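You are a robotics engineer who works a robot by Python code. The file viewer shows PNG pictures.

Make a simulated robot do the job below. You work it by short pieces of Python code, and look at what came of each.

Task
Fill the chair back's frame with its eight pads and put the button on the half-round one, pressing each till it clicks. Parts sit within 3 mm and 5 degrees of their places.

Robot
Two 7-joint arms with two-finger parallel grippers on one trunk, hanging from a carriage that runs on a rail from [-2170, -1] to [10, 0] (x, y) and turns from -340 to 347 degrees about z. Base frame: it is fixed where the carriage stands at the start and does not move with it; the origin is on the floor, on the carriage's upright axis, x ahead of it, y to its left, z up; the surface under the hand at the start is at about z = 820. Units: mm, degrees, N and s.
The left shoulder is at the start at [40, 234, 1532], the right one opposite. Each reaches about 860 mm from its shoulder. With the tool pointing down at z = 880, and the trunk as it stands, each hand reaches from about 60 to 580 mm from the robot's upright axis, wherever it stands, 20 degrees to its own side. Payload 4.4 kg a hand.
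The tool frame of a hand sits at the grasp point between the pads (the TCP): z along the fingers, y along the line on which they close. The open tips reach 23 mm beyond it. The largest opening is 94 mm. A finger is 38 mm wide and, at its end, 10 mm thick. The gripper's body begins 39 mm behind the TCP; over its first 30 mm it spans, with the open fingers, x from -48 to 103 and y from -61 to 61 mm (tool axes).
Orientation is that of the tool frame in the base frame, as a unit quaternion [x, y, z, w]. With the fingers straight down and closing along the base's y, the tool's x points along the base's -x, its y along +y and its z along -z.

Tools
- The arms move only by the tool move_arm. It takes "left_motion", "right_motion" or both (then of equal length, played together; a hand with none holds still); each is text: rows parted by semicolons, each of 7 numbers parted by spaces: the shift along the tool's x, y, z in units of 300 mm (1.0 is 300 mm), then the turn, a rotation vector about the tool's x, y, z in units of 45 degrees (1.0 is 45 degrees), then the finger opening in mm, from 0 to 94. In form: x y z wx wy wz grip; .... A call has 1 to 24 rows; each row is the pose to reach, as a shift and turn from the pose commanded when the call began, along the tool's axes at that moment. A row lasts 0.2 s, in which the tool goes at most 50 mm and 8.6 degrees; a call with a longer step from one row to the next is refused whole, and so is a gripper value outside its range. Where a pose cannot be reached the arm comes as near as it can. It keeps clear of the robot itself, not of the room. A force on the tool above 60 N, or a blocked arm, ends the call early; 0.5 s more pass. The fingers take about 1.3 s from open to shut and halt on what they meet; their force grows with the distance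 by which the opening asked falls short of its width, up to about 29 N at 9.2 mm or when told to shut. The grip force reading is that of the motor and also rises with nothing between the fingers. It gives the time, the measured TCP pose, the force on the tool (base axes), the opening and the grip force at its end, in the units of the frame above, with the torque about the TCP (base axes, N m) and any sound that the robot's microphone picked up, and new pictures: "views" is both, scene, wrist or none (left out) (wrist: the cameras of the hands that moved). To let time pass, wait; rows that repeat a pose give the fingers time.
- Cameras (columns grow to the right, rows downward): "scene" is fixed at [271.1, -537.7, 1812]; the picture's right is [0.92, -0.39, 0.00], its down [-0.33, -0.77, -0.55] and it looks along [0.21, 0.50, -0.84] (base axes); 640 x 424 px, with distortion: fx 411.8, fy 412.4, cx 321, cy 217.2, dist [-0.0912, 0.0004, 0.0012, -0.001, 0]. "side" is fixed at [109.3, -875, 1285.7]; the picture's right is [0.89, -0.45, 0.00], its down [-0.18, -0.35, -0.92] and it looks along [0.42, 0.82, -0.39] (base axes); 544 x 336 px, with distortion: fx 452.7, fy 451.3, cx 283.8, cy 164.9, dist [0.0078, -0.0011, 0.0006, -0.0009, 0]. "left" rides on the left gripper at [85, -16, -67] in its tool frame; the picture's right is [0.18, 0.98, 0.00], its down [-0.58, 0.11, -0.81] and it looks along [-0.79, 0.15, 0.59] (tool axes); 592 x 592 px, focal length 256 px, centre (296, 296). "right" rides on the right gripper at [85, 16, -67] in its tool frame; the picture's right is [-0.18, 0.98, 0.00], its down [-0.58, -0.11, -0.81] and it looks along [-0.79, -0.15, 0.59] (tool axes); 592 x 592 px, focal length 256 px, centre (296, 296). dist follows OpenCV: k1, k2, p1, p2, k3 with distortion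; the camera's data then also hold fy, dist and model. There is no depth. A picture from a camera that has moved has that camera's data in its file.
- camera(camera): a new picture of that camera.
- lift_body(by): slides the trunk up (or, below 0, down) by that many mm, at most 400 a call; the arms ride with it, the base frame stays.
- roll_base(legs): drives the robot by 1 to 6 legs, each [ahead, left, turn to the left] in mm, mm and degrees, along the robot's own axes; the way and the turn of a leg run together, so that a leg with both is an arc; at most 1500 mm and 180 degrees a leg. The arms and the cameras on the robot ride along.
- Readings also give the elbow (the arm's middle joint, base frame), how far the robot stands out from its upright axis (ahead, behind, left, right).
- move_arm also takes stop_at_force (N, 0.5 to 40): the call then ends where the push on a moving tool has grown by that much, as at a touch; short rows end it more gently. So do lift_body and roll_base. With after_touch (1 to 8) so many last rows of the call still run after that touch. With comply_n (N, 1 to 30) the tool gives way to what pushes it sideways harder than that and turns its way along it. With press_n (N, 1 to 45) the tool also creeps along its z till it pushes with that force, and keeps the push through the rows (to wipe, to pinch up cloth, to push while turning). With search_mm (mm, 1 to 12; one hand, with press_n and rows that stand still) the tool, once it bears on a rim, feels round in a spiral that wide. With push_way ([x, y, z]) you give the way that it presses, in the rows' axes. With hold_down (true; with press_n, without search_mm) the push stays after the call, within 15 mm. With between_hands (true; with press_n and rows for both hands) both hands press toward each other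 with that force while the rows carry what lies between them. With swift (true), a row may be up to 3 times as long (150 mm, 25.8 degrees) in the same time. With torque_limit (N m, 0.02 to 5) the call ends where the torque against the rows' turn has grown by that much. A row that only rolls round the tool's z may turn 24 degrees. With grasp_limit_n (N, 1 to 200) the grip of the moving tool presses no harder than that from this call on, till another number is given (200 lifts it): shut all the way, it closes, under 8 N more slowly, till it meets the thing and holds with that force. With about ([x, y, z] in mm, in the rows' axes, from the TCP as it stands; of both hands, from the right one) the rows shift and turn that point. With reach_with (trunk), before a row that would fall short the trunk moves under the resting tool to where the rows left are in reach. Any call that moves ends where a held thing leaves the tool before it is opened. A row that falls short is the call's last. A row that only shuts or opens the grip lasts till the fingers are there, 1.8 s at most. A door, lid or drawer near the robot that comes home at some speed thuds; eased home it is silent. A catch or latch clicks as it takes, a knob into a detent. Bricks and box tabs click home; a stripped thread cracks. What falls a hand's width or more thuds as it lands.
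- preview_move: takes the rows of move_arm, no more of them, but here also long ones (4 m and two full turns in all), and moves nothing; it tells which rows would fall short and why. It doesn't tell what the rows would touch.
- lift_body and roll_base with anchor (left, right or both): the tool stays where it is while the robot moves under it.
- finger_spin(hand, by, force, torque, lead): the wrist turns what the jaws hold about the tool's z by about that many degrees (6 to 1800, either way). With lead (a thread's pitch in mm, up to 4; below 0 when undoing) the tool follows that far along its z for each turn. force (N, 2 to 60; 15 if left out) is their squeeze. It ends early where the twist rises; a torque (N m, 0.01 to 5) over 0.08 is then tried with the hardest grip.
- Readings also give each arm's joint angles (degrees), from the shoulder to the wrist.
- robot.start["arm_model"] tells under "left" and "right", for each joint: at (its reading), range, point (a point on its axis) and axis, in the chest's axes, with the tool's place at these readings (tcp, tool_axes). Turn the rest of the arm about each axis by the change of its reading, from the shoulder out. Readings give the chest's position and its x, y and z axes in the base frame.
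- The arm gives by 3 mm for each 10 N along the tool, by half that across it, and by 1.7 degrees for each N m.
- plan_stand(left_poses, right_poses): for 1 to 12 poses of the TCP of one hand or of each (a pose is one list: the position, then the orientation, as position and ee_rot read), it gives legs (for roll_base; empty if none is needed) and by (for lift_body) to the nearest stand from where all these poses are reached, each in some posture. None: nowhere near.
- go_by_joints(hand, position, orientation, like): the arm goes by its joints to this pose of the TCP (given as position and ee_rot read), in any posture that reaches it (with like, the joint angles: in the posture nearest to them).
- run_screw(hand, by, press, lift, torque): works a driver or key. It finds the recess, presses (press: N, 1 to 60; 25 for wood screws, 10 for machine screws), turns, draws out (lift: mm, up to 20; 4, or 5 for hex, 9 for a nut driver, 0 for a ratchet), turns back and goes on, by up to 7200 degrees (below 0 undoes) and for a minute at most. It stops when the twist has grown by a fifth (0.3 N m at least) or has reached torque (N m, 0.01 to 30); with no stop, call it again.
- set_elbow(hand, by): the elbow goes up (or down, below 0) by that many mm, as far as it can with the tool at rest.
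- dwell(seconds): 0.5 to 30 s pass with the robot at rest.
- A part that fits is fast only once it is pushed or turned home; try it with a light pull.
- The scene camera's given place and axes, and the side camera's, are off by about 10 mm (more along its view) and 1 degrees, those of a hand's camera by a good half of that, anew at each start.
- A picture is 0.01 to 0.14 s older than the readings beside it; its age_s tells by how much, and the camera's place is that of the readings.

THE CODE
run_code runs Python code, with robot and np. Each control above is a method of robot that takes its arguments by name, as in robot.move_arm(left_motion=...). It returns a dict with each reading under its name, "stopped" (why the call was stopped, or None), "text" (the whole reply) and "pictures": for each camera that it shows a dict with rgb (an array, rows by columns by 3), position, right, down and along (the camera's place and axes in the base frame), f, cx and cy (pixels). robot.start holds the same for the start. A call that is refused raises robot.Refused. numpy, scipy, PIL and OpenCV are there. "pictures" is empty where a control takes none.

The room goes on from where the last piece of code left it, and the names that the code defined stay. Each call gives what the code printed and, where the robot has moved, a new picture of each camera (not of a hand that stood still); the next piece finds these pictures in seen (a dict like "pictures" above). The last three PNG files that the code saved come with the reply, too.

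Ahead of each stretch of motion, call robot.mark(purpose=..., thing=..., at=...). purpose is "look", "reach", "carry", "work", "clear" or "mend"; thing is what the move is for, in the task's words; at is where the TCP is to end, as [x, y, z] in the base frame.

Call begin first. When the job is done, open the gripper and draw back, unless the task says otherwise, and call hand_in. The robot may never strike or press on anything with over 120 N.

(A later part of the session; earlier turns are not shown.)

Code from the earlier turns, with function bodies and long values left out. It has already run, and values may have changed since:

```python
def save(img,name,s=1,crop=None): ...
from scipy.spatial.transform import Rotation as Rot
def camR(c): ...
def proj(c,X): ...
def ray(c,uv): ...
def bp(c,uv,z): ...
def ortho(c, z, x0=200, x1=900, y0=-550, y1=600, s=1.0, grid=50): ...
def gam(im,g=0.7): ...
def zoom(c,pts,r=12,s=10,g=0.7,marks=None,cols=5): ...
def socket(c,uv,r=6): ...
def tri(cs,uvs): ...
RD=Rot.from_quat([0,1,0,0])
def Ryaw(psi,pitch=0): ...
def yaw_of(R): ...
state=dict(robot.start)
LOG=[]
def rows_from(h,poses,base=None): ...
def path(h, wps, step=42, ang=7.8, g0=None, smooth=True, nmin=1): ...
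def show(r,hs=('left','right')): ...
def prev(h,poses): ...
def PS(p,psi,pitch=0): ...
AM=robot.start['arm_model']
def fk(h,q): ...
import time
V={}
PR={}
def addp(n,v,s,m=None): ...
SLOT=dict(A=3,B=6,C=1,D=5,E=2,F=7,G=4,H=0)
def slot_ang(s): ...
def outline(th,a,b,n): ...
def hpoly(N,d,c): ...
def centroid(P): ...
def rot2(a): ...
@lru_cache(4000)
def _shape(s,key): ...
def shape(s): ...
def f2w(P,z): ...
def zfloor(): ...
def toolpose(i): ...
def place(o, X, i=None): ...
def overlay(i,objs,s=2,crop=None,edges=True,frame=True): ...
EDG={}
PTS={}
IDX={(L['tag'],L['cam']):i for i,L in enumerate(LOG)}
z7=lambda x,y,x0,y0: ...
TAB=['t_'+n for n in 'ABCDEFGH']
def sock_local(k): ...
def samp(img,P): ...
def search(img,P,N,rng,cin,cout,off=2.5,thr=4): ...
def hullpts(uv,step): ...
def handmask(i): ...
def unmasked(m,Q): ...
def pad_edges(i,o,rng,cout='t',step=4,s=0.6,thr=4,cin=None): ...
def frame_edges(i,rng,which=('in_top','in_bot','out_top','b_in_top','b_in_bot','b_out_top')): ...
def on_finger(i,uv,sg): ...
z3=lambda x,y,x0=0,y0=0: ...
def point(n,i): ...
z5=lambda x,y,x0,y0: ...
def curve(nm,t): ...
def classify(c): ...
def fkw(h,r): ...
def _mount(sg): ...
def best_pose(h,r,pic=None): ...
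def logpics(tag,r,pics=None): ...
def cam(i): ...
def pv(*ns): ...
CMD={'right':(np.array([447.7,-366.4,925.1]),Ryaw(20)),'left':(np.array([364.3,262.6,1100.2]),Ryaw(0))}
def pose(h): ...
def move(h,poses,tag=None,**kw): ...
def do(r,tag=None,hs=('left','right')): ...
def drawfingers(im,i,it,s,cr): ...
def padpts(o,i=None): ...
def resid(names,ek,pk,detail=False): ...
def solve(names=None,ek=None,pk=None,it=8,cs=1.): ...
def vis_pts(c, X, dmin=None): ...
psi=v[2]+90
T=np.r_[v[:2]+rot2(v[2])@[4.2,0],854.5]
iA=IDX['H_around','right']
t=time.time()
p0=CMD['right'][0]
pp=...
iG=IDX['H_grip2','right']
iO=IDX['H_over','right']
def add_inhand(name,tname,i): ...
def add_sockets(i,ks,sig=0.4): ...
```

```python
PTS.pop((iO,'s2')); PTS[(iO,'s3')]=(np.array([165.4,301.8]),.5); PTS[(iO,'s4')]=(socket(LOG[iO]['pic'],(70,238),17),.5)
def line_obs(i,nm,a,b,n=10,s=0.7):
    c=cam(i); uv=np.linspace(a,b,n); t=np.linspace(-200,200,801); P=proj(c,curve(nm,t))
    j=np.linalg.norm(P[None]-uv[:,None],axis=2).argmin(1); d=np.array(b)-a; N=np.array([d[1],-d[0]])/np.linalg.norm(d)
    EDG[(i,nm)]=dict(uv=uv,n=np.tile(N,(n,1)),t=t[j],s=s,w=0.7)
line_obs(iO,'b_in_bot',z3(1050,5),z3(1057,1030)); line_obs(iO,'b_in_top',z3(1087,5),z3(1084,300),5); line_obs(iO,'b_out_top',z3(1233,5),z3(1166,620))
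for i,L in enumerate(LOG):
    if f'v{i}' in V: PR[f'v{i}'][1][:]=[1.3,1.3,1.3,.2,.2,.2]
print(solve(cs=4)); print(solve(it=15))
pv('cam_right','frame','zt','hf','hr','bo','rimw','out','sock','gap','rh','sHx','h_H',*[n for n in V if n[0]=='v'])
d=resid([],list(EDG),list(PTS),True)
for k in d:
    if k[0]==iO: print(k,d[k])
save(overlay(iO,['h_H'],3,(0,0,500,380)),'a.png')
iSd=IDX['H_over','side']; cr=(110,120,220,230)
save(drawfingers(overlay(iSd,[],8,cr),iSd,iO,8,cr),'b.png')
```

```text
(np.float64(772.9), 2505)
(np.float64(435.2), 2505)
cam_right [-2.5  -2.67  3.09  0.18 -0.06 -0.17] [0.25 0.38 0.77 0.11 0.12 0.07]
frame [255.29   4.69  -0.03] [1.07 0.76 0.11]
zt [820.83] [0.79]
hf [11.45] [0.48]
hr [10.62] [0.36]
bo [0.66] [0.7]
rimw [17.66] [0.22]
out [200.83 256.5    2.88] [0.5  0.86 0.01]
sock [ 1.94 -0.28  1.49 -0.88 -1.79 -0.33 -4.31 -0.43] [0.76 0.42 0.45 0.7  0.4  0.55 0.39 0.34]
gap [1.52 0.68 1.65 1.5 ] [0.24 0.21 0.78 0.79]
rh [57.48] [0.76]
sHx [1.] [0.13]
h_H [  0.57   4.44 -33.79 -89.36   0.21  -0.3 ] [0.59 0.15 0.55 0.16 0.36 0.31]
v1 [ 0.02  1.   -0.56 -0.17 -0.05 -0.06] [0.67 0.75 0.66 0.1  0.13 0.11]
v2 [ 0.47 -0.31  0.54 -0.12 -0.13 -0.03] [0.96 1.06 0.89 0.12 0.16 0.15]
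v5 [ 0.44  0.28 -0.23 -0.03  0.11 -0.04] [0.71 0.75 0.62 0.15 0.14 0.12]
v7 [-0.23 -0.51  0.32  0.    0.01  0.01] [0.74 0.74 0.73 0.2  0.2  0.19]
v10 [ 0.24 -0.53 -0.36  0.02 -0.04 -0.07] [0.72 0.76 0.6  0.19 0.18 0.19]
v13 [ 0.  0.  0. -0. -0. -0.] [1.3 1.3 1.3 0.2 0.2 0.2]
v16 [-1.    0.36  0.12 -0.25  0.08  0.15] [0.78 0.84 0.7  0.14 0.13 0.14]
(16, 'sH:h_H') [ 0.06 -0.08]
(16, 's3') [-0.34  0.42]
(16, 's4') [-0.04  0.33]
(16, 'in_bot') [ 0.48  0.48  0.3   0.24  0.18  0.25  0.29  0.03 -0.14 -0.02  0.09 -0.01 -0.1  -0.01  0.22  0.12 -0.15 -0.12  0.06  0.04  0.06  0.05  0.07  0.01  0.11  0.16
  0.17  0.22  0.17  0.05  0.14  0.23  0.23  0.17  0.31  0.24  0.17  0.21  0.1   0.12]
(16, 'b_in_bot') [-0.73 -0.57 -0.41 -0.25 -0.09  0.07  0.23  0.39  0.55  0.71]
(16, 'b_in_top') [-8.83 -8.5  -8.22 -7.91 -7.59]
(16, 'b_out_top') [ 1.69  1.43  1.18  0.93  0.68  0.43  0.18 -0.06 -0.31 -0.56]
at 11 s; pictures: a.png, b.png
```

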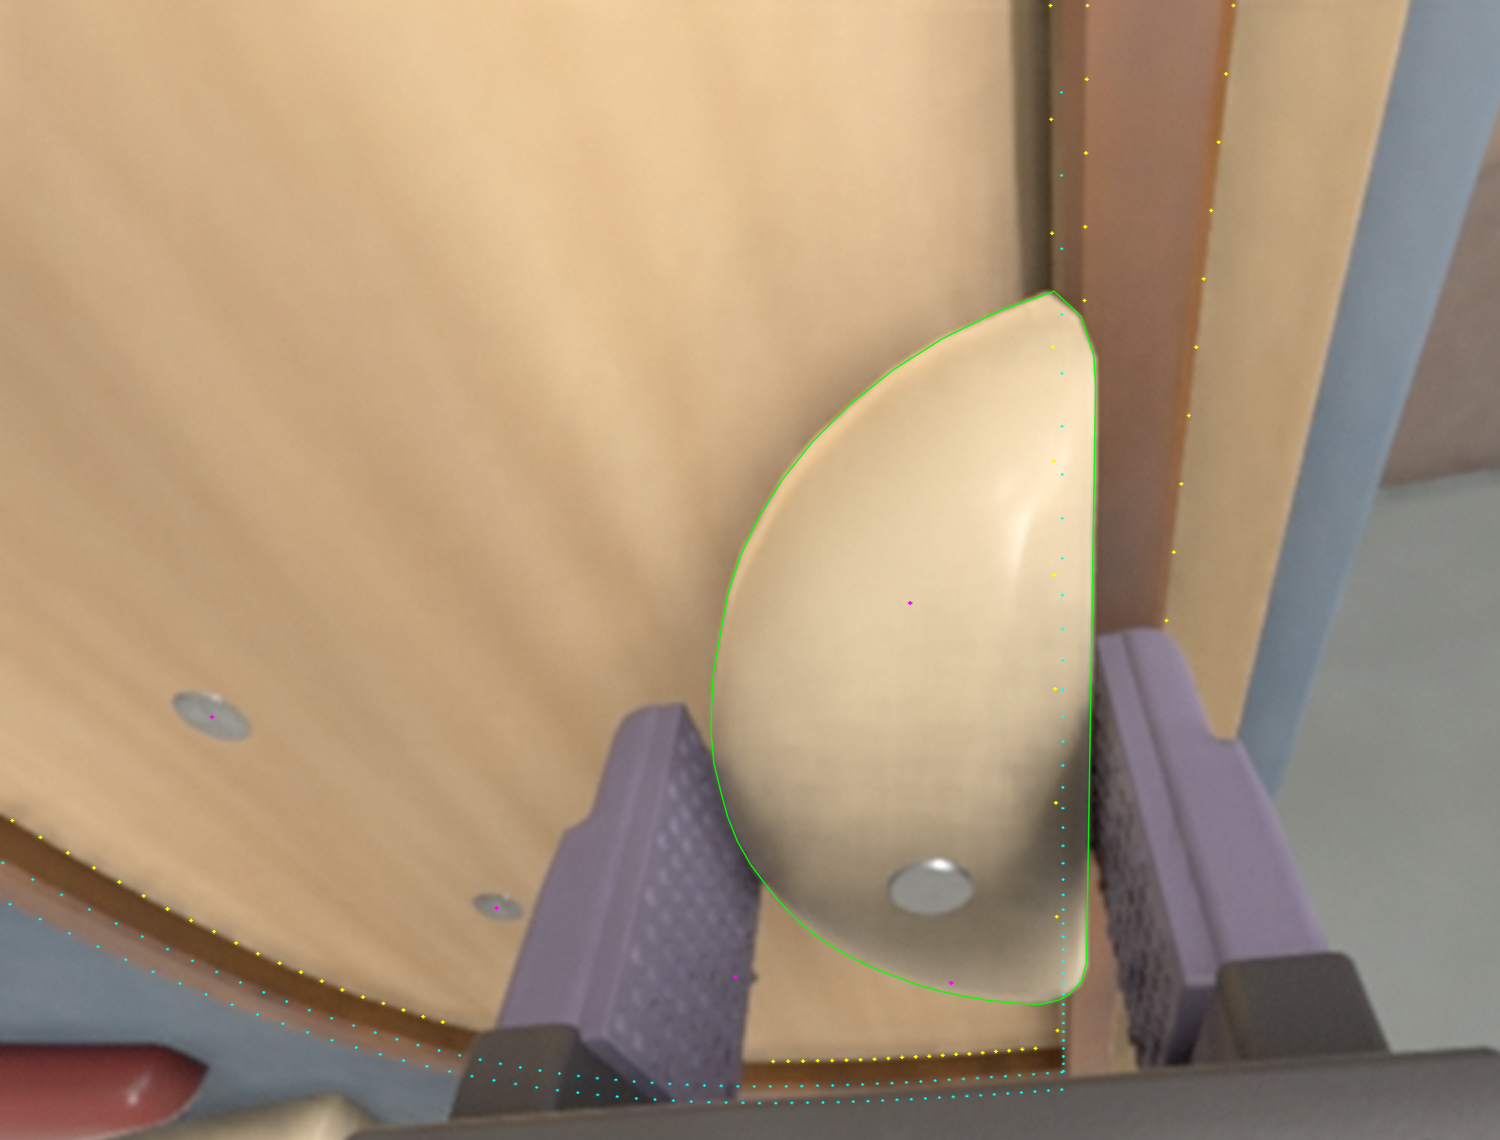

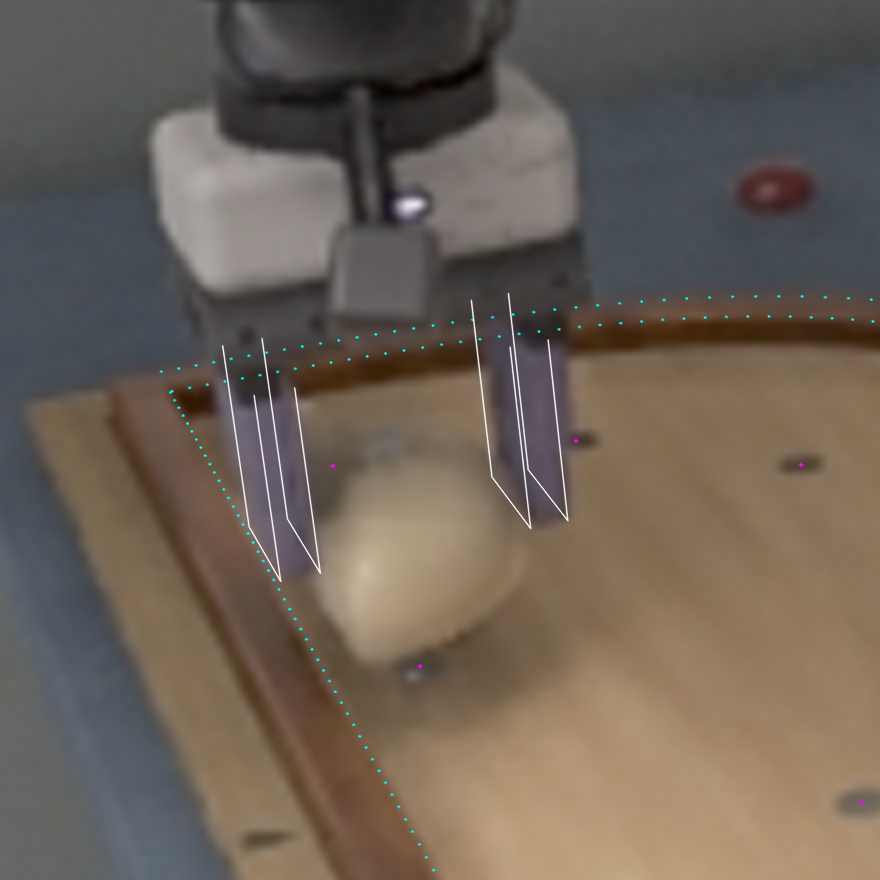

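```python
EDG.pop((iO,'b_in_top'))
def inhand_world(o,i):
    X=place(o,np.array([[0,0,0],[100,0,0.],[0,100,0]]),i); d=X[1]-X[0]
    return X[0],np.degrees(np.arctan2(d[1],d[0])),np.degrees(np.array([d[2],X[2,2]-X[0,2]])/100)
c,a,tl=inhand_world('h_H',iO); tgt=f2w(sock_local(0)-[1.1,0],zfloor())[0]
print(c,a,tl,tgt)
p0=CMD['right'][0]; T=p0+tgt-c; psi=90+V['frame'][2]-a; print(T,psi)
robot.mark(purpose='carry',thing='half-round pad',at=T.round().tolist())
pp=[(T+[0.5,0,dz],Ryaw(psi),49) for dz in(16,)]+[(T+[0,0,dz],Ryaw(psi),49) for dz in(7,3,1.5)]
r=move('right',pp,'H_low')
i=IDX['H_low','right']; print(inhand_world('h_H',i))
save(overlay(i,['h_H'],3,(0,0,500,380)),'a.png')
```

```text
[278.73   6.43 863.44] 0.9178969703717906 [-0.2  -0.75] [280.2    4.68 832.27]
[286.48   3.04 863.83] 89.05353215249991
t 12.3 stopped: None | chest z 1532.4 base [0.0, 2.1, 0.1]
  right [284.0, 3.8, 866.6] yaw 89.19 z [-0. -0.] F [-2.9, -2.0, 6.3] T [0.03, 0.04, 0.05] grip 54.8 17.0 q [25.0, 9.5, -88.4, 70.6, 28.2, -64.8, -13.7] elbow [199.8, -267.0, 1193.2]
   right joints allow a turn about the tool's z of : [200.0, -190.0]
   heard : snap
   best [284.28   3.85 867.41] yaw 89.13 err [-2.2   0.81  2.08] [-0.09  0.07  0.08]
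(array([279.81,   4.44, 833.63]), np.float64(-0.2274129489942562), array([-0.28, -0.39]))
at 12 s; pictures: scene, right, side, a.png
```

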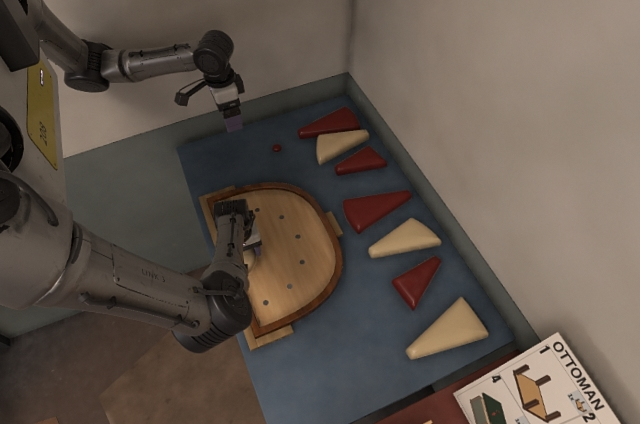

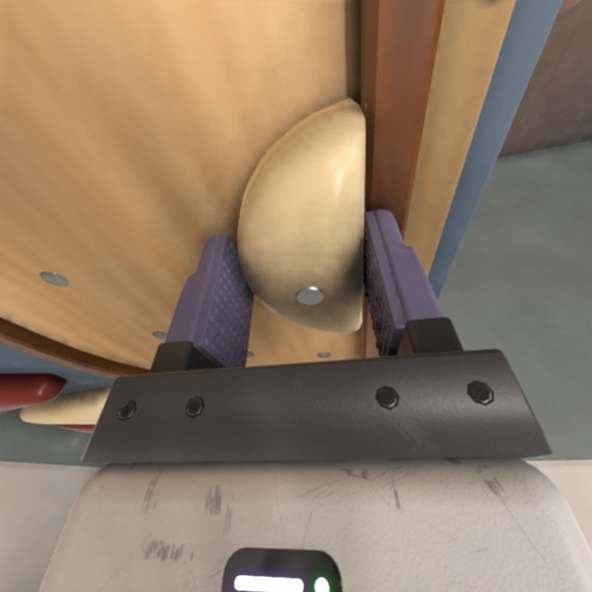

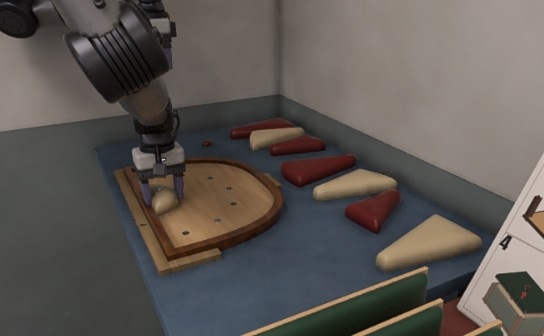

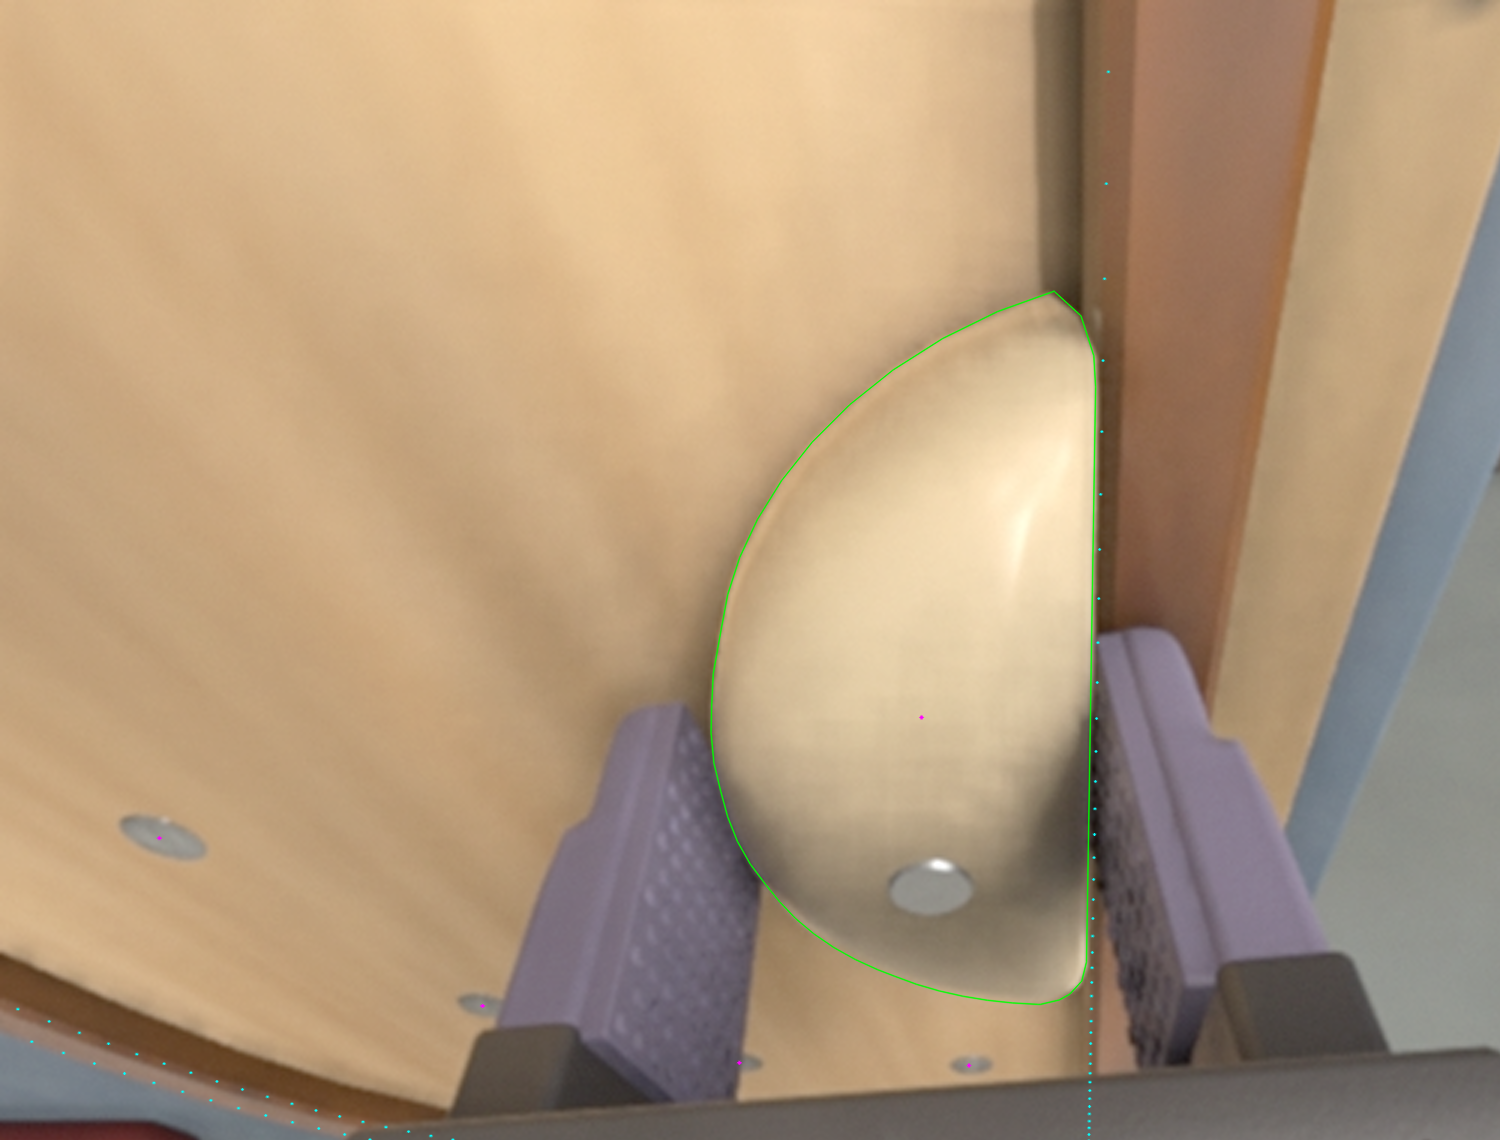

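```python
iL=IDX['H_low','right']
PTS[(iL,'s4')]=(socket(LOG[iL]['pic'],(54,279),18),.5); PTS[(iL,'s1')]=(z3(971,1064),.6)
line_obs(iL,'b_in_bot',z3(1084,5),z3(1082,290),6); frame_edges(iL,4,('in_bot',))
PTS[(iL,'sH:h_H')]=(socket(LOG[iL]['pic'],(310,296),18),0.5)
print(solve()); pv('frame','zt','hf','sock',f'v{iL}'); print(inhand_world('h_H',iL),f2w(sock_local(0),zfloor()))
robot.mark(purpose='work',thing='half-round pad',at=[284,4,868])
p0,R0=CMD['right']
r=move('right',[(p0+[-.5,-.2,2],R0,49),(p0+[-.5,-.2,4],R0,49)])
```

```text
(np.float64(427.1), 2535)
frame [255.33   4.72  -0.01] [0.83 0.64 0.1 ]
zt [820.78] [0.71]
hf [11.38] [0.46]
sock [ 1.84 -0.45  1.43 -0.72 -1.86 -0.27 -4.4  -0.41] [0.76 0.41 0.45 0.7  0.4  0.55 0.39 0.35]
v19 [ 0.03 -0.09  0.16 -0.04  0.04 -0.05] [0.42 0.44 0.41 0.09 0.08 0.09]
(array([279.81,   4.29, 833.79]), np.float64(-0.29726093237398854), array([-0.33, -0.45])) [[281.25   4.72 832.16]]
t 12.9 stopped: None | chest z 1532.1 base [0.1, 2.1, 0.1]
  right [283.6, 3.6, 866.5] yaw 89.19 z [-0. -0.] F [-1.0, 0.3, -7.5] T [0.05, 0.09, -0.01] grip 54.8 17.9 q [25.0, 9.7, -88.4, 70.8, 28.2, -64.9, -13.7] elbow [199.2, -265.4, 1194.1]
   right joints allow a turn about the tool's z of : [200.0, -190.0]
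   best [283.79   3.33 866.84] yaw 89.13 err [-2.18  0.48 -2.5 ] [-0.12  0.09  0.08]
at 13 s; pictures: scene, side
```

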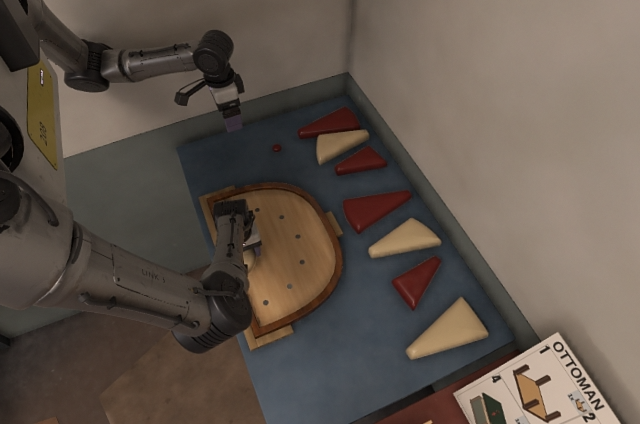

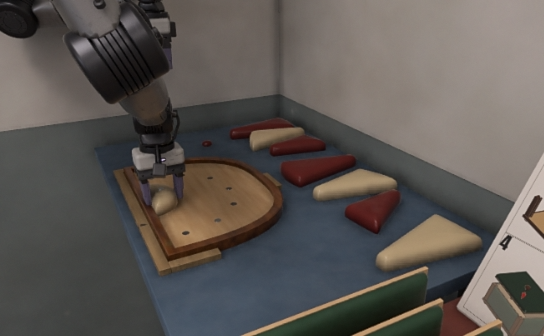

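```python
print('wall corner',tri([cam(0),cam(2)],[(348,72),(360,351)]), 'table edge', bp(cam(2),[(352,318),(565,3)],821))
def _K(a): return np.array([[0,-a[2],a[1]],[a[2],0,-a[0]],[-a[1],a[0],0]])
AMC={h:dict(P=np.array(m['point']),A=np.array(m['axis'])/np.linalg.norm(m['axis'],axis=1,keepdims=True),at=np.array(m['at']),tcp=np.array(m['tcp']),T=np.array(m['tool_axes']).T,lim=np.array(m['range'])) for h,m in AM.items()}
for m in AMC.values(): m['K']=[_K(a) for a in m['A']]; m['K2']=[k@k for k in m['K']]
def fkb(h,Q):
    m=AMC[h]; n=len(Q); R=np.tile(np.eye(3),(n,1,1)); t=np.zeros((n,3)); pts=[]; ax=[]; th=np.radians(Q-m['at'])
    for i in range(7):
        p=m['P'][i]; pts.append(R@p+t); ax.append(R@m['A'][i])
        Ri=np.eye(3)+np.sin(th[:,i])[:,None,None]*m['K'][i]+(1-np.cos(th[:,i]))[:,None,None]*m['K2'][i]
        t=t+np.einsum('nij,nj->ni',R,p-Ri@p); R=R@Ri
    return R@m['tcp']+t,R@m['T'],np.stack(pts,1),np.stack(ax,1)
def ikall(h,p,R,head,cz,bx=0):
    # solutions over a sweep of joint 2; gives joints, margin to limits (deg), elbow in the base frame
    B=Rot.from_euler('z',head,degrees=True).as_matrix(); c=np.array([bx,0,cz]); pt=B.T@(np.array(p)-c); Rt=B.T@R.as_matrix()
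    q2=np.arange(-20,100,6.); Q=np.tile([40,0,-45,80,30,-80,30.],(len(q2),1)); Q[:,1]=q2; fr=[0,2,3,4,5,6]
    for it in range(40):
        P,Rr,pts,ax=fkb(h,Q); e=np.c_[(pt-P)/300,Rot.from_matrix(Rt@Rr.transpose(0,2,1)).as_rotvec()]
        if it==0: Q[:,6]+=np.degrees((e[:,3:]*ax[:,6]).sum(1)); continue
        J=np.concatenate([np.cross(ax,P[:,None]-pts)/300,ax],2).transpose(0,2,1)[:,:,fr]
        d=np.linalg.solve(J.transpose(0,2,1)@J+1e-3*np.eye(6),(J.transpose(0,2,1)@e[...,None]))[...,0]
        d*=np.minimum(1,0.35/(abs(d).max(1,keepdims=True)+1e-9)); Q[:,fr]+=np.degrees(d); Q[:,3]=np.clip(Q[:,3],11,170)
    Q=(Q+180)%360-180; lim=AMC[h]['lim']; mg=np.minimum(Q-lim[:,0],lim[:,1]-Q).min(1); ok=(np.linalg.norm(e,axis=1)<3e-3)&(mg>0)
    return Q[ok],mg[ok],(pts[:,3]@B.T+c)[ok]
def slot_pose(n):
    s=SLOT[n]; return np.r_[f2w(shape(s)[1],0)[0,:2],slot_ang(s)+V['frame'][2]]
for n in 'ABCDEFG':
    P=shape(SLOT[n])[2]; rc=shape(SLOT[n])[1]@rot2(slot_ang(SLOT[n]))
    print(n,V['t_'+n],slot_pose(n),'rc',rc,'width at c',2*(rc[0]*np.tan(np.pi/14)-1.55))
for h,ns,heads in(('right','FGEDC',(20,30,40)),('left','DCBAE',(-20,-30,-40))):
  for head in heads:
    for cz in(1250,1320,1380):
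        out=[]
        for n in ns:
            v=V['t_'+n]; w=slot_pose(n); psi=(v[2]+90)%180-90; dps=(w[2]-v[2]+180)%360-180
            a=ikall(h,np.r_[v[:2]+rot2(v[2])@[-19,0],855],Ryaw(psi),head,cz); b=ikall(h,np.r_[w[:2]+rot2(w[2])@[-19,0],915],Ryaw(psi+dps),head,cz)
            f=lambda s:'--' if not len(s[1]) else '%d/%d'%(s[1].max(),s[2][s[1].argmax(),1])
            out.append(f'{n}:{f(a)},{f(b)}')
        print(h,head,cz,'  '.join(out))
```

```text
wall corner [821.55 501.09 895.98] table edge [[796.69 481.26 821.  ]
 [269.37 475.45 821.  ]]
A [696.84 358.61   3.05] [418.62  82.99  25.7 ] rc [181.09  -0.3 ] width at c 79.56383575548799
B [674.15 266.84 179.07] [ 361.04 -123.19  -51.44] rc [165.92   2.93] width at c 72.6396178921241
C [709.12 171.21   1.86] [289.2  146.79  77.13] rc [146.05  -1.39] width at c 63.56802088471159
D [662.04   4.43 180.46] [418.6  -73.6  -25.72] rc [181.09   0.3 ] width at c 79.563835755488
E [ 696.26 -120.51    1.23] [361.09 132.6   51.42] rc [165.92  -2.93] width at c 72.63961789212411
F [ 663.2  -237.74  198.69] [ 289.15 -137.36  -77.15] rc [146.05   1.39] width at c 63.56802088471159
G [ 669.74 -384.23    4.72] [433.81   4.69  -0.01] rc [178.48   0.  ] width at c 78.37493099039904
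right 20 1250 F:40/-393,--  G:40/-468,23/-321  E:33/-326,3/-192  D:28/-212,12/-385  C:--,--
right 20 1320 F:47/-364,5/-445  G:48/-441,17/-316  E:39/-296,10/-204  D:37/-178,22/-388  C:--,3/-185
right 20 1380 F:43/-324,14/-440  G:43/-393,27/-315  E:42/-258,19/-208  D:14/-76,30/-380  C:--,12/-194
right 30 1250 F:39/-405,--  G:59/-467,16/-314  E:48/-342,9/-188  D:33/-246,8/-391  C:31/-53,6/-155
right 30 1320 F:46/-380,0/-424  G:54/-451,22/-322  E:50/-320,17/-200  D:39/-219,16/-388  C:--,11/-178
right 30 1380 F:52/-348,10/-432  G:53/-419,31/-312  E:56/-288,28/-197  D:44/-184,24/-383  C:--,19/-188
right 40 1250 F:56/-398,--  G:33/-449,9/-306  E:44/-352,15/-171  D:31/-258,2/-371  C:28/-90,1/-144
right 40 1320 F:53/-384,--  G:49/-431,17/-315  E:51/-329,22/-165  D:51/-233,11/-370  C:37/-60,8/-172
right 40 1380 F:59/-356,7/-409  G:57/-415,25/-315  E:57/-302,22/-202  D:58/-202,19/-367  C:--,17/-184
left -20 1250 D:26/216,13/257  C:43/352,--  B:38/397,1/198  A:37/438,14/401  E:27/88,4/422
left -20 1320 D:35/183,22/261  C:49/321,4/410  B:46/366,8/210  A:45/408,21/394  E:--,12/428
left -20 1380 D:19/130,19/252  C:38/244,13/431  B:35/231,17/216  A:34/242,29/389  E:--,21/427
left -30 1250 D:31/251,17/254  C:37/367,--  B:38/410,6/198  A:51/450,7/392  E:29/130,--
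left -30 1320 D:37/225,28/249  C:43/341,0/401  B:45/384,14/212  A:57/417,15/388  E:38/98,7/396
left -30 1380 D:44/191,24/260  C:50/309,10/403  B:49/350,24/214  A:47/379,24/387  E:--,16/398
left -40 1250 D:42/266,14/245  C:52/367,--  B:55/407,13/186  A:37/439,2/380  E:34/156,--
left -40 1320 D:47/245,20/258  C:57/336,--  B:65/377,21/195  A:58/420,10/377  E:40/132,3/368
left -40 1380 D:53/216,29/251  C:54/322,7/378  B:58/359,21/214  A:53/388,19/364  E:41/97,12/371
at 13 s; pictures: none, as the robot has not moved
```

```python
Q,mg,E=ikall('left',CMD['left'][0],Ryaw(0),0,1532)
for a in zip(Q,mg,E): print(*a)
print()
Q,mg,E=ikall('left',(385,215,1090),Ryaw(-10),0,1532)
for a in list(zip(Q,mg,E))[:9]: print(*a)
for n in 'FGE':
    v=V['t_'+n]; w=slot_pose(n); psi=(v[2]+90)%180-90; dps=(w[2]-v[2]+180)%360-180
    for p,ps in((np.r_[v[:2]+rot2(v[2])@[-19,0],855],psi),(np.r_[w[:2]+rot2(w[2])@[-19,0],900],psi+dps)):
        Q,mg,E=ikall('right',p,Ryaw(ps),24,1392); j=mg.argmax(); print(n,p,ps,Q[j],mg[j],E[j])
```

```text
[   2.38  -20.     21.53  116.67  -20.78 -110.12  -29.45] 3.0 [  83.82  117.08 1177.72]
[   0.25  -14.     16.07  116.67  -14.63 -112.3   -22.13] 2.6998467073122328 [  71.6   152.18 1166.71]
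[  -1.22   -8.     11.07  116.67   -8.32 -113.69  -14.7 ] 1.3106591330896578 [  62.71  188.21 1159.78]
[  -2.15   -2.      6.36  116.66   -1.92 -114.3    -7.22] 0.6981631505439481 [  57.    224.77 1156.74]
[  -2.57    4.      1.77  116.66    4.46 -114.15    0.24] 0.8498402730315178 [  54.44  261.47 1157.49]
[  -2.51   10.     -2.82  116.66   10.73 -113.25    7.58] 1.7483996663456196 [  54.97  297.91 1161.94]
[  -1.95   16.     -7.54  116.66   16.79 -111.63   14.74] 3.3711848417620303 [  58.62  333.67 1170.06]
[  -0.83   22.    -12.56  116.66   22.58 -109.3    21.66] 5.695026703991601 [  65.42  368.38 1181.85]
[   0.99   28.    -18.08  116.66   28.06 -106.29   28.34] 8.706355528342087 [  75.44  401.64 1197.38]
[   3.71   34.    -24.4   116.66   33.23 -102.58   34.8 ] 12.419076945842988 [  88.91  433.11 1216.84]
[  7.73  40.   -32.03 116.66  38.13 -98.09  41.15] 16.91132258811963 [ 106.27  462.42 1240.77]
[ 13.91  46.   -41.98 116.66  42.89 -92.57  47.63] 22.42794340847702 [ 128.68  489.27 1270.51]
[ 24.61  52.   -57.12 116.66  47.84 -85.15  54.95] 27.33969905993348 [ 160.    513.35 1310.67]

[   2.03  -20.     13.72  112.09  -20.98 -108.06  -30.63] 3.0 [  82.86  113.27 1178.89]
[   0.8   -14.      8.37  112.09  -14.9  -110.19  -23.67] 4.806648474535308 [  76.02  148.2  1168.03]
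[   0.18   -8.      3.32  112.09   -8.61 -111.59  -16.51] 3.4147655143908224 [  72.35  184.07 1161.03]
[   0.09   -2.     -1.59  112.09   -2.16 -112.22   -9.22] 2.777510101697416 [  71.81  220.46 1157.84]
[   0.52    4.     -6.5   112.09    4.35 -112.09   -1.87] 2.9086657461730425 [  74.39  256.98 1158.5 ]
[   1.48   10.    -11.58  112.08   10.83 -111.18    5.46] 3.81903374153066 [  80.13  293.24 1163.05]
[   3.05   16.    -16.99  112.08   17.2  -109.48   12.71] 5.519036912567202 [  89.1   328.84 1171.63]
[   5.36   22.    -22.96  112.08   23.4  -106.97   19.85] 8.029355995687126 [ 101.46  363.38 1184.46]
[   8.64   28.    -29.82  112.08   29.42 -103.59   26.89] 11.405027174790135 [ 117.55  396.49 1201.98]
F [ 681.2  -231.65  855.  ] 18.688430886214178 [ 36.6   40.   -47.85  47.6   59.42 -66.32   4.43] 45.60438250036253 [ 402.31 -321.45 1162.24]
F [ 284.93 -118.83  900.  ] 102.8472124723944 [  5.66  52.   -63.52 126.73  26.33 -80.74 -11.18] 17.265385773457524 [ 280.27 -435.89 1141.98]
G [ 650.8 -385.8  855. ] 4.715108543275008 [ 21.71  46.   -21.44  46.94  54.53 -68.43   0.1 ] 44.94203000791282 [ 353.62 -385.27 1153.46]
G [414.81   4.7  900.  ] -0.009930384748500387 [ 23.06  34.   -58.63 104.49  37.06 -87.87  79.68] 27.12963028960226 [ 338.13 -310.96 1098.96]
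E [ 677.27 -120.92  855.  ] 1.2327839036452986 [ 46.92  34.   -69.44  47.42  66.93 -62.77  35.3 ] 45.41620072756774 [ 432.09 -266.79 1176.76]
E [349.24 117.75 900.  ] 51.41864104382293 [ 22.2   16.   -60.17  98.49  27.19 -95.64  33.  ] 19.360721201891877 [ 303.22 -205.95 1057.63]
at 13 s; pictures: none, as the robot has not moved
```

```python
def body(fn,tag=None,**kw):
    A0=np.array(state['chest axes']).T; c0=np.array(state['chest position'])
    r=do(fn(**kw),tag); A1=np.array(r['chest axes']).T; c1=np.array(r['chest position']); D=Rot.from_matrix(A1@A0.T)
    for h in CMD:
        pb,Rb,_,_=best_pose(h,r,r['pictures'].get(h))
        if kw.get('anchor') in(h,'both'): CMD[h]=(pb,Rb)
        else: CMD[h]=(D.apply(CMD[h][0]-c0)+c1,D*CMD[h][1])
        print(h,'cmd',CMD[h][0],'%.2f'%yaw_of(CMD[h][1]),'best',pb,'%.2f'%yaw_of(Rb))
    print('stands out',r['stands out'],r['chest axes'])
    return r
robot.mark(purpose='clear',thing='half-round pad',at=[440,-290,1085])
p0,R0=CMD['right']
pp=[(p0,R0,70)]+path('right',[(p0+[0,0,50],89,74),((440,-290,1085),0,82)],g0=70)
r=move('right',pp)
robot.mark(purpose='reach',thing='short red pad (right end)',at=[681,-232,855])
r=do(robot.set_elbow(hand='left',by=-25),None,('left',)); print(r['stands out'])
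```

```text
t 17.2 stopped: None | chest z 1532.0 base [0.1, 2.1, 0.1]
  right [439.0, -291.5, 1084.9] yaw -0.11 z [-0.    0.01] F [-0.1, 0.7, -0.1] T [-0.01, 0.02, -0.01] grip 83.1 0.0 q [24.9, 45.1, -47.4, 101.3, 48.5, -86.5, 40.6] elbow [177.0, -486.2, 1286.9]
   right joints allow a turn about the tool's z of : [190.0, -230.0]
   best [ 438.84 -290.75 1084.7 ] yaw -0.12 err [-1.16 -0.75 -0.3 ] [ 0.3   0.09 -0.12]
t 18.0 stopped: None | chest z 1531.8 base [0.1, 2.1, 0.1]
  left [364.5, 262.8, 1100.1] yaw -0.00 z [-0. -0.] F [0.2, -0.1, 0.5] T [-0.04, -0.01, 0.01] grip 93.9 0.1 q [-0.2, 24.7, -14.9, 116.7, 25.2, -108.1, 24.7] elbow [69.0, 382.6, 1189.2]
[493.0, 94.0, 458.0, 568.0]
at 18 s; pictures: scene, right, side
```

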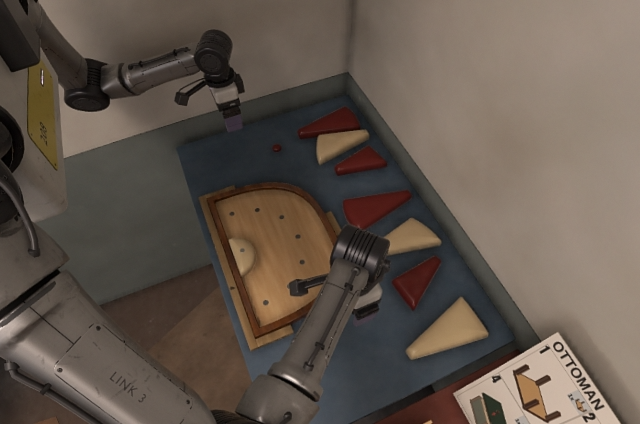

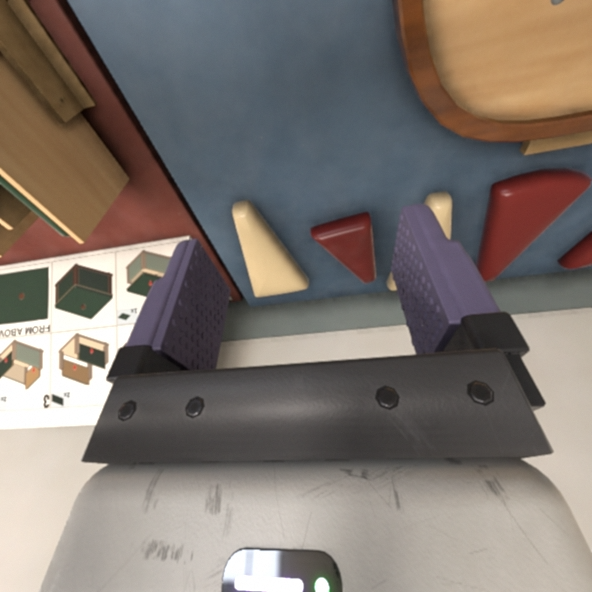

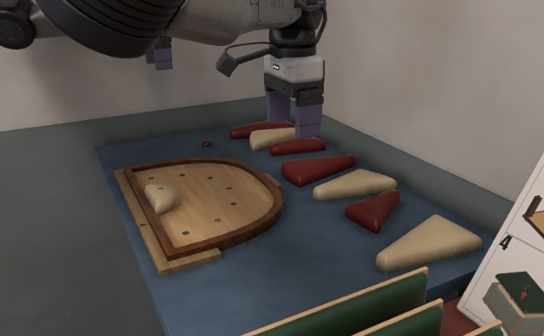

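```python
logpics('mid1',state,seen)
r=body(robot.roll_base,'turn1',legs=[[0,0,22]])
if not r['stopped']: r=body(robot.lift_body,'low1',by=-150)
```

```text
t 19.6 stopped: None | chest z 1531.8 base [-2.3, 0.8, 21.6]
  left [241.4, 378.6, 1100.2] yaw 21.68 z [-0. -0.] F [-0.5, -0.3, -0.7] T [0.03, 0.03, 0.04] grip 93.9 0.1 q [-0.1, 24.8, -15.0, 116.8, 25.2, -108.1, 24.8] elbow [-79.3, 382.0, 1188.1]
  right [514.4, -107.1, 1085.3] yaw 21.79 z [-0.  0.] F [0.3, 0.3, -0.9] T [-0.01, -0.03, -0.01] grip 83.1 0.0 q [25.0, 45.1, -47.4, 101.3, 48.5, -86.6, 40.5] elbow [343.6, -384.5, 1288.0]
right cmd [ 516.16 -106.51 1084.93] 21.70 best [ 515.18 -107.51 1085.48] 21.71
left cmd [ 241.48  378.92 1100.25] 21.70 best [ 241.67  378.91 1100.32] 21.70
stands out [493.0, 94.0, 458.0, 568.0] [[0.9291, 0.3698, 0.0], [-0.3698, 0.9291, -0.0001], [0.0, 0.0001, 1.0]]
t 22.1 stopped: None | chest z 1382.4 base [-2.3, 0.7, 21.6]
  left [241.7, 378.8, 951.1] yaw 21.79 z [0. 0.] F [0.1, -1.1, -0.2] T [-0.01, -0.02, -0.01] grip 93.9 0.1 q [-0.1, 24.9, -15.0, 116.9, 25.3, -108.2, 24.9] elbow [-76.1, 383.0, 1036.7]
  right [515.4, -107.1, 935.7] yaw 21.79 z [-0.  0.] F [-0.6, 0.2, 0.1] T [0.0, 0.01, -0.03] grip 83.1 0.0 q [25.0, 45.2, -47.3, 101.5, 48.6, -86.7, 40.6] elbow [346.2, -387.6, 1136.6]
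right cmd [ 516.04 -106.44  935.56] 21.73 best [ 515.33 -107.56  936.8 ] 21.71
left cmd [241.15 378.87 950.91] 21.73 best [241.29 379.15 951.48] 21.76
stands out [493.0, 94.0, 459.0, 568.0] [[0.9289, 0.3702, 0.0001], [-0.3702, 0.929, 0.0], [-0.0001, 0.0, 1.0]]
at 22 s; pictures: scene, right, left, side
```

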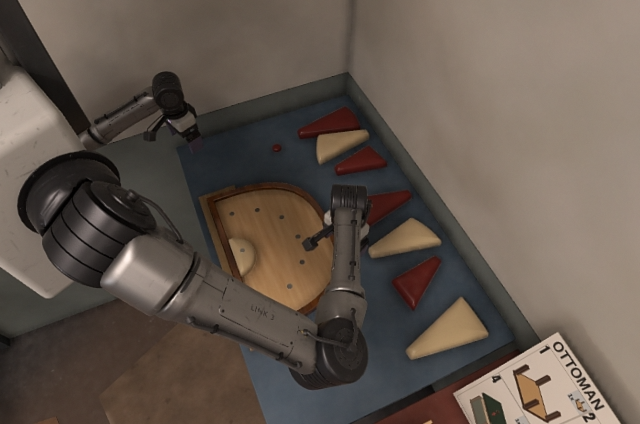

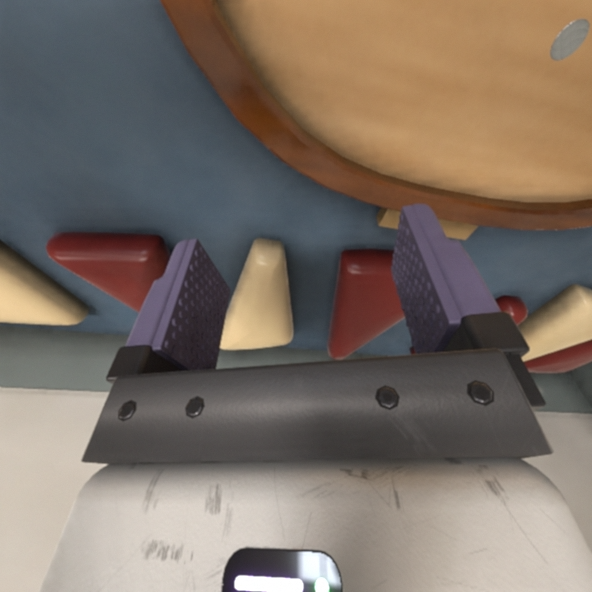

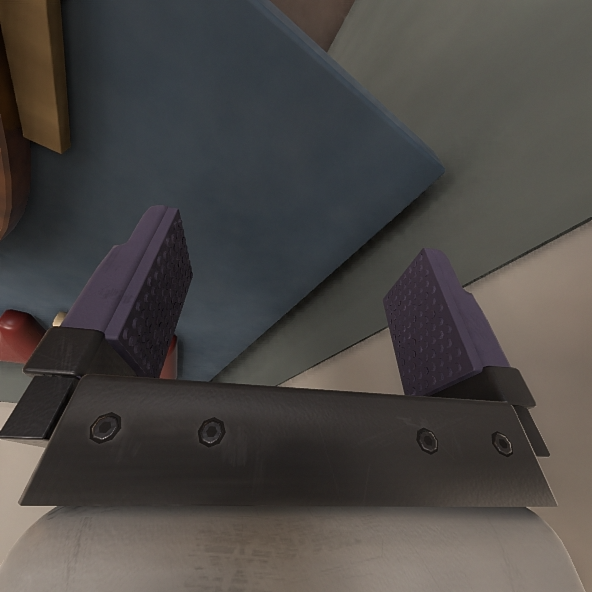

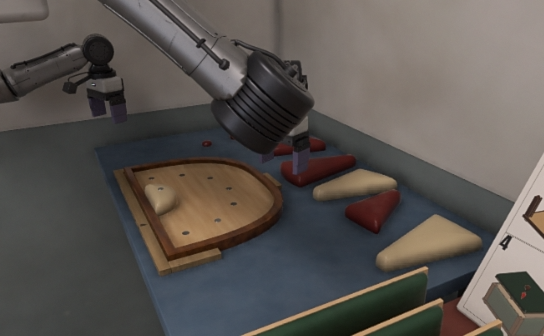

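```python
def loosen():
    for i,L in enumerate(LOG):
        if f'v{i}' in V: PR[f'v{i}'][1][:]=[1.,1.,1.,.18,.18,.18]
def active():
    used={k[0] for k in list(EDG)+list(PTS)}
    return [n for n in V if not(n[0]=='v' and n[1:].isdigit()) or int(n[1:]) in used]
loosen()
for rng in(4,2.5):
    for tag,s in(('mid1','DFG'),('turn1','ABCDEFG'),('low1','DEFG')):
        i=IDX[tag,'right']; frame_edges(i,rng,('in_bot','out_top'))
        for n in s: pad_edges(i,'t_'+n,rng)
    i=IDX['turn1','left']; frame_edges(i,rng,('in_bot','out_top'))
    for n in 'ABCD': pad_edges(i,'t_'+n,rng)
    print(solve(active()))
pv('cam_right','cam_left','frame','zt','hf','out','gap','rh','sock',*TAB,*[n for n in active() if n[0]=='v'])
def grip_pose(n,off=17,z=855.3):
    v=V['t_'+n]; return np.r_[v[:2]+rot2(v[2])@[-off,0],z],(v[2]+90)%180-90
# centre between the two sides, not the centroid
def grip_pose(n,off=17,z=855.3):
    v=V['t_'+n]; s=SLOT[n]; rc=shape(s)[1]@rot2(slot_ang(s))
    return np.r_[v[:2]+rot2(v[2])@[-off,-rc[1]],z],(v[2]+90)%180-90
T,psi=grip_pose('F'); print(T,psi)
robot.mark(purpose='reach',thing='short red pad (right end)',at=T.round().tolist())
pp=path('right',[(T+[0,0,55],psi,88),(T+[0,0,18],psi,88)],step=34)+[(T+[0,0,5],Ryaw(psi),88),(T,Ryaw(psi),82)]
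prev('right',pp)
r=move('right',pp,'F_around')
```

```text
(np.float64(761.9), 3521)
(np.float64(684.6), 3492)
cam_right [-2.54 -2.61  3.5   0.13 -0.08 -0.18] [0.19 0.34 0.62 0.08 0.09 0.06]
cam_left [-0.87 -6.21 10.02 -0.13  0.31  0.45] [0.27 0.39 0.59 0.14 0.13 0.08]
frame [255.21   4.7    0.02] [0.77 0.5  0.09]
zt [820.95] [0.66]
hf [11.27] [0.4]
out [200.91 256.5    2.88] [0.4  0.65 0.01]
gap [1.07 0.79 1.63 1.57] [0.17 0.19 0.77 0.77]
rh [57.48] [0.75]
sock [ 1.89 -0.06  1.8  -0.82 -1.41 -0.24 -3.95 -0.4 ] [0.66 0.35 0.42 0.59 0.34 0.46 0.34 0.3 ]
t_A [696.39 358.33   3.18] [1.3  1.17 0.29]
t_B [673.92 267.11 178.86] [1.05 0.96 0.28]
t_C [708.6  171.42   2.22] [1.04 0.8  0.2 ]
t_D [662.42   4.6  180.67] [0.85 0.6  0.16]
t_E [ 695.48 -120.18    1.77] [0.89 0.54 0.12]
t_F [ 663.1  -237.49  198.72] [0.82 0.54 0.17]
t_G [ 669.41 -383.84    4.67] [0.9  0.66 0.13]
t_H [ 451.93 -369.03  -70.69] [0.64 0.52 0.19]
v1 [ 0.02  0.73 -0.09 -0.12 -0.   -0.03] [0.46 0.53 0.43 0.08 0.1  0.07]
v2 [ 0.13  0.14  0.55 -0.11 -0.08  0.  ] [0.7  0.74 0.72 0.11 0.14 0.12]
v5 [ 0.33  0.23 -0.08 -0.05  0.1   0.04] [0.52 0.54 0.46 0.13 0.13 0.1 ]
v7 [-0.18 -0.39  0.41 -0.01  0.02  0.03] [0.58 0.55 0.57 0.18 0.18 0.17]
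v10 [ 0.28 -0.37 -0.21  0.01 -0.03 -0.05] [0.56 0.57 0.43 0.17 0.16 0.17]
v13 [ 0.  0.  0. -0. -0. -0.] [1.   1.   1.   0.18 0.18 0.18]
v16 [-1.06  0.47  0.23 -0.2   0.05  0.08] [0.54 0.62 0.52 0.12 0.11 0.13]
v19 [ 0.19 -0.18  0.6  -0.05  0.07 -0.08] [0.53 0.62 0.54 0.14 0.12 0.13]
v22 [-0.56 -0.28 -0.27  0.16 -0.16  0.11] [0.63 0.69 0.64 0.1  0.12 0.09]
v27 [ 0.07 -0.39  0.33 -0.09 -0.11 -0.01] [0.9  0.89 0.93 0.15 0.14 0.14]
v28 [ 0.09  0.34 -1.   -0.12 -0.   -0.12] [0.5  0.5  0.44 0.08 0.1  0.08]
v32 [ 0.63  0.12 -0.65 -0.    0.01  0.01] [0.45 0.45 0.48 0.09 0.11 0.08]
[ 678.75 -230.7   855.3 ] 18.720260481781736
every row is in reach
t 24.6 stopped: None | chest z 1382.3 base [-2.3, 0.7, 21.6]
  right [677.1, -231.0, 853.8] yaw 18.76 z [-0.01  0.01] F [-1.5, 0.7, -0.9] T [0.01, 0.01, -0.02] grip 82.0 0.0 q [37.0, 37.2, -43.8, 48.3, 55.2, -69.7, 3.3] elbow [394.2, -320.8, 1145.5]
   right joints allow a turn about the tool's z of : [210.0, -180.0]
   best [ 677.91 -230.92  854.33] yaw 18.77 err [-0.84 -0.22 -0.97] [0.36 0.29 0.04]
at 25 s; pictures: scene, right, side
```

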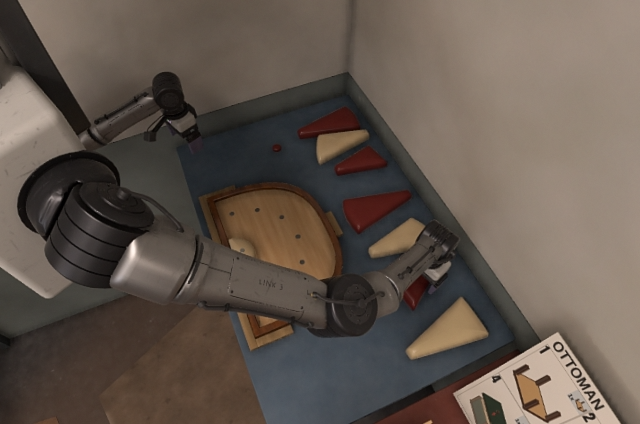

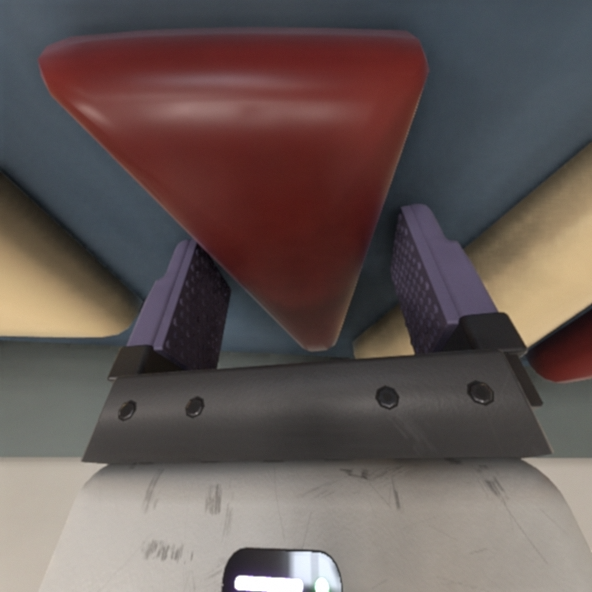

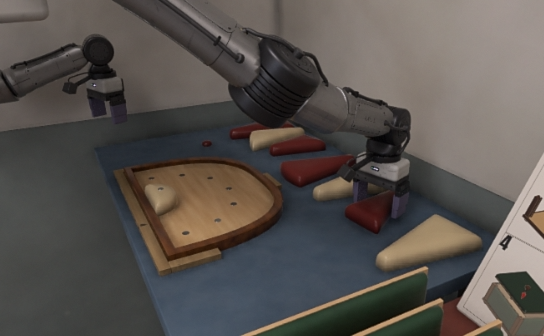

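```python
i=IDX['F_around','right']; loosen()
for rng in(8,3): pad_edges(i,'t_F',rng,step=6,thr=2.5); print(solve(active()))
pv('t_F','out','gap','rh','prof','H','cham','sock',f'v{i}')
save(overlay(i,['t_F'],3,(0,0,480,380)),'a.png')
p0,R0=CMD['right']
r=move('right',[(p0+[0,0,1],R0,72),(p0+[0,0,1],R0,59)],'F_grip')
```

```text
(np.float64(725.5), 3561)
(np.float64(709.5), 3558)
t_F [ 663.26 -237.73  199.01] [0.75 0.48 0.15]
out [200.94 256.64   2.88] [0.4  0.63 0.01]
gap [1.14 0.79 1.62 1.47] [0.18 0.19 0.76 0.77]
rh [57.48] [0.74]
prof [ 1.7  -0.17  0.5  -0.    0.57  2.34  5.11  9.96 16.85] [0.21 0.09 2.   0.01 0.08 0.11 0.15 0.32 6.  ]
H [33.44] [0.31]
cham [2.03] [0.11]
sock [ 1.94 -0.1   1.8  -0.89 -1.38 -0.29 -3.95 -0.43] [0.66 0.35 0.42 0.59 0.34 0.46 0.33 0.3 ]
v34 [-0.46  0.45 -0.65  0.04 -0.08 -0.16] [0.53 0.49 0.46 0.18 0.16 0.14]
t 25.8 stopped: None | chest z 1382.3 base [-2.3, 0.7, 21.6]
  right [677.1, -232.5, 854.1] yaw 18.64 z [-0.01  0.01] F [0.0, -0.9, 0.3] T [0.04, 0.0, 0.03] grip 66.4 20.6 q [36.9, 37.4, -43.7, 48.6, 55.2, -69.9, 3.5] elbow [393.5, -320.5, 1147.8]
   right joints allow a turn about the tool's z of : [210.0, -180.0]
   best [ 677.38 -232.19  855.43] yaw 18.65 err [-1.36 -1.49 -0.87] [ 0.33  0.35 -0.07]
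at 26 s; pictures: scene, right, side, a.png
```

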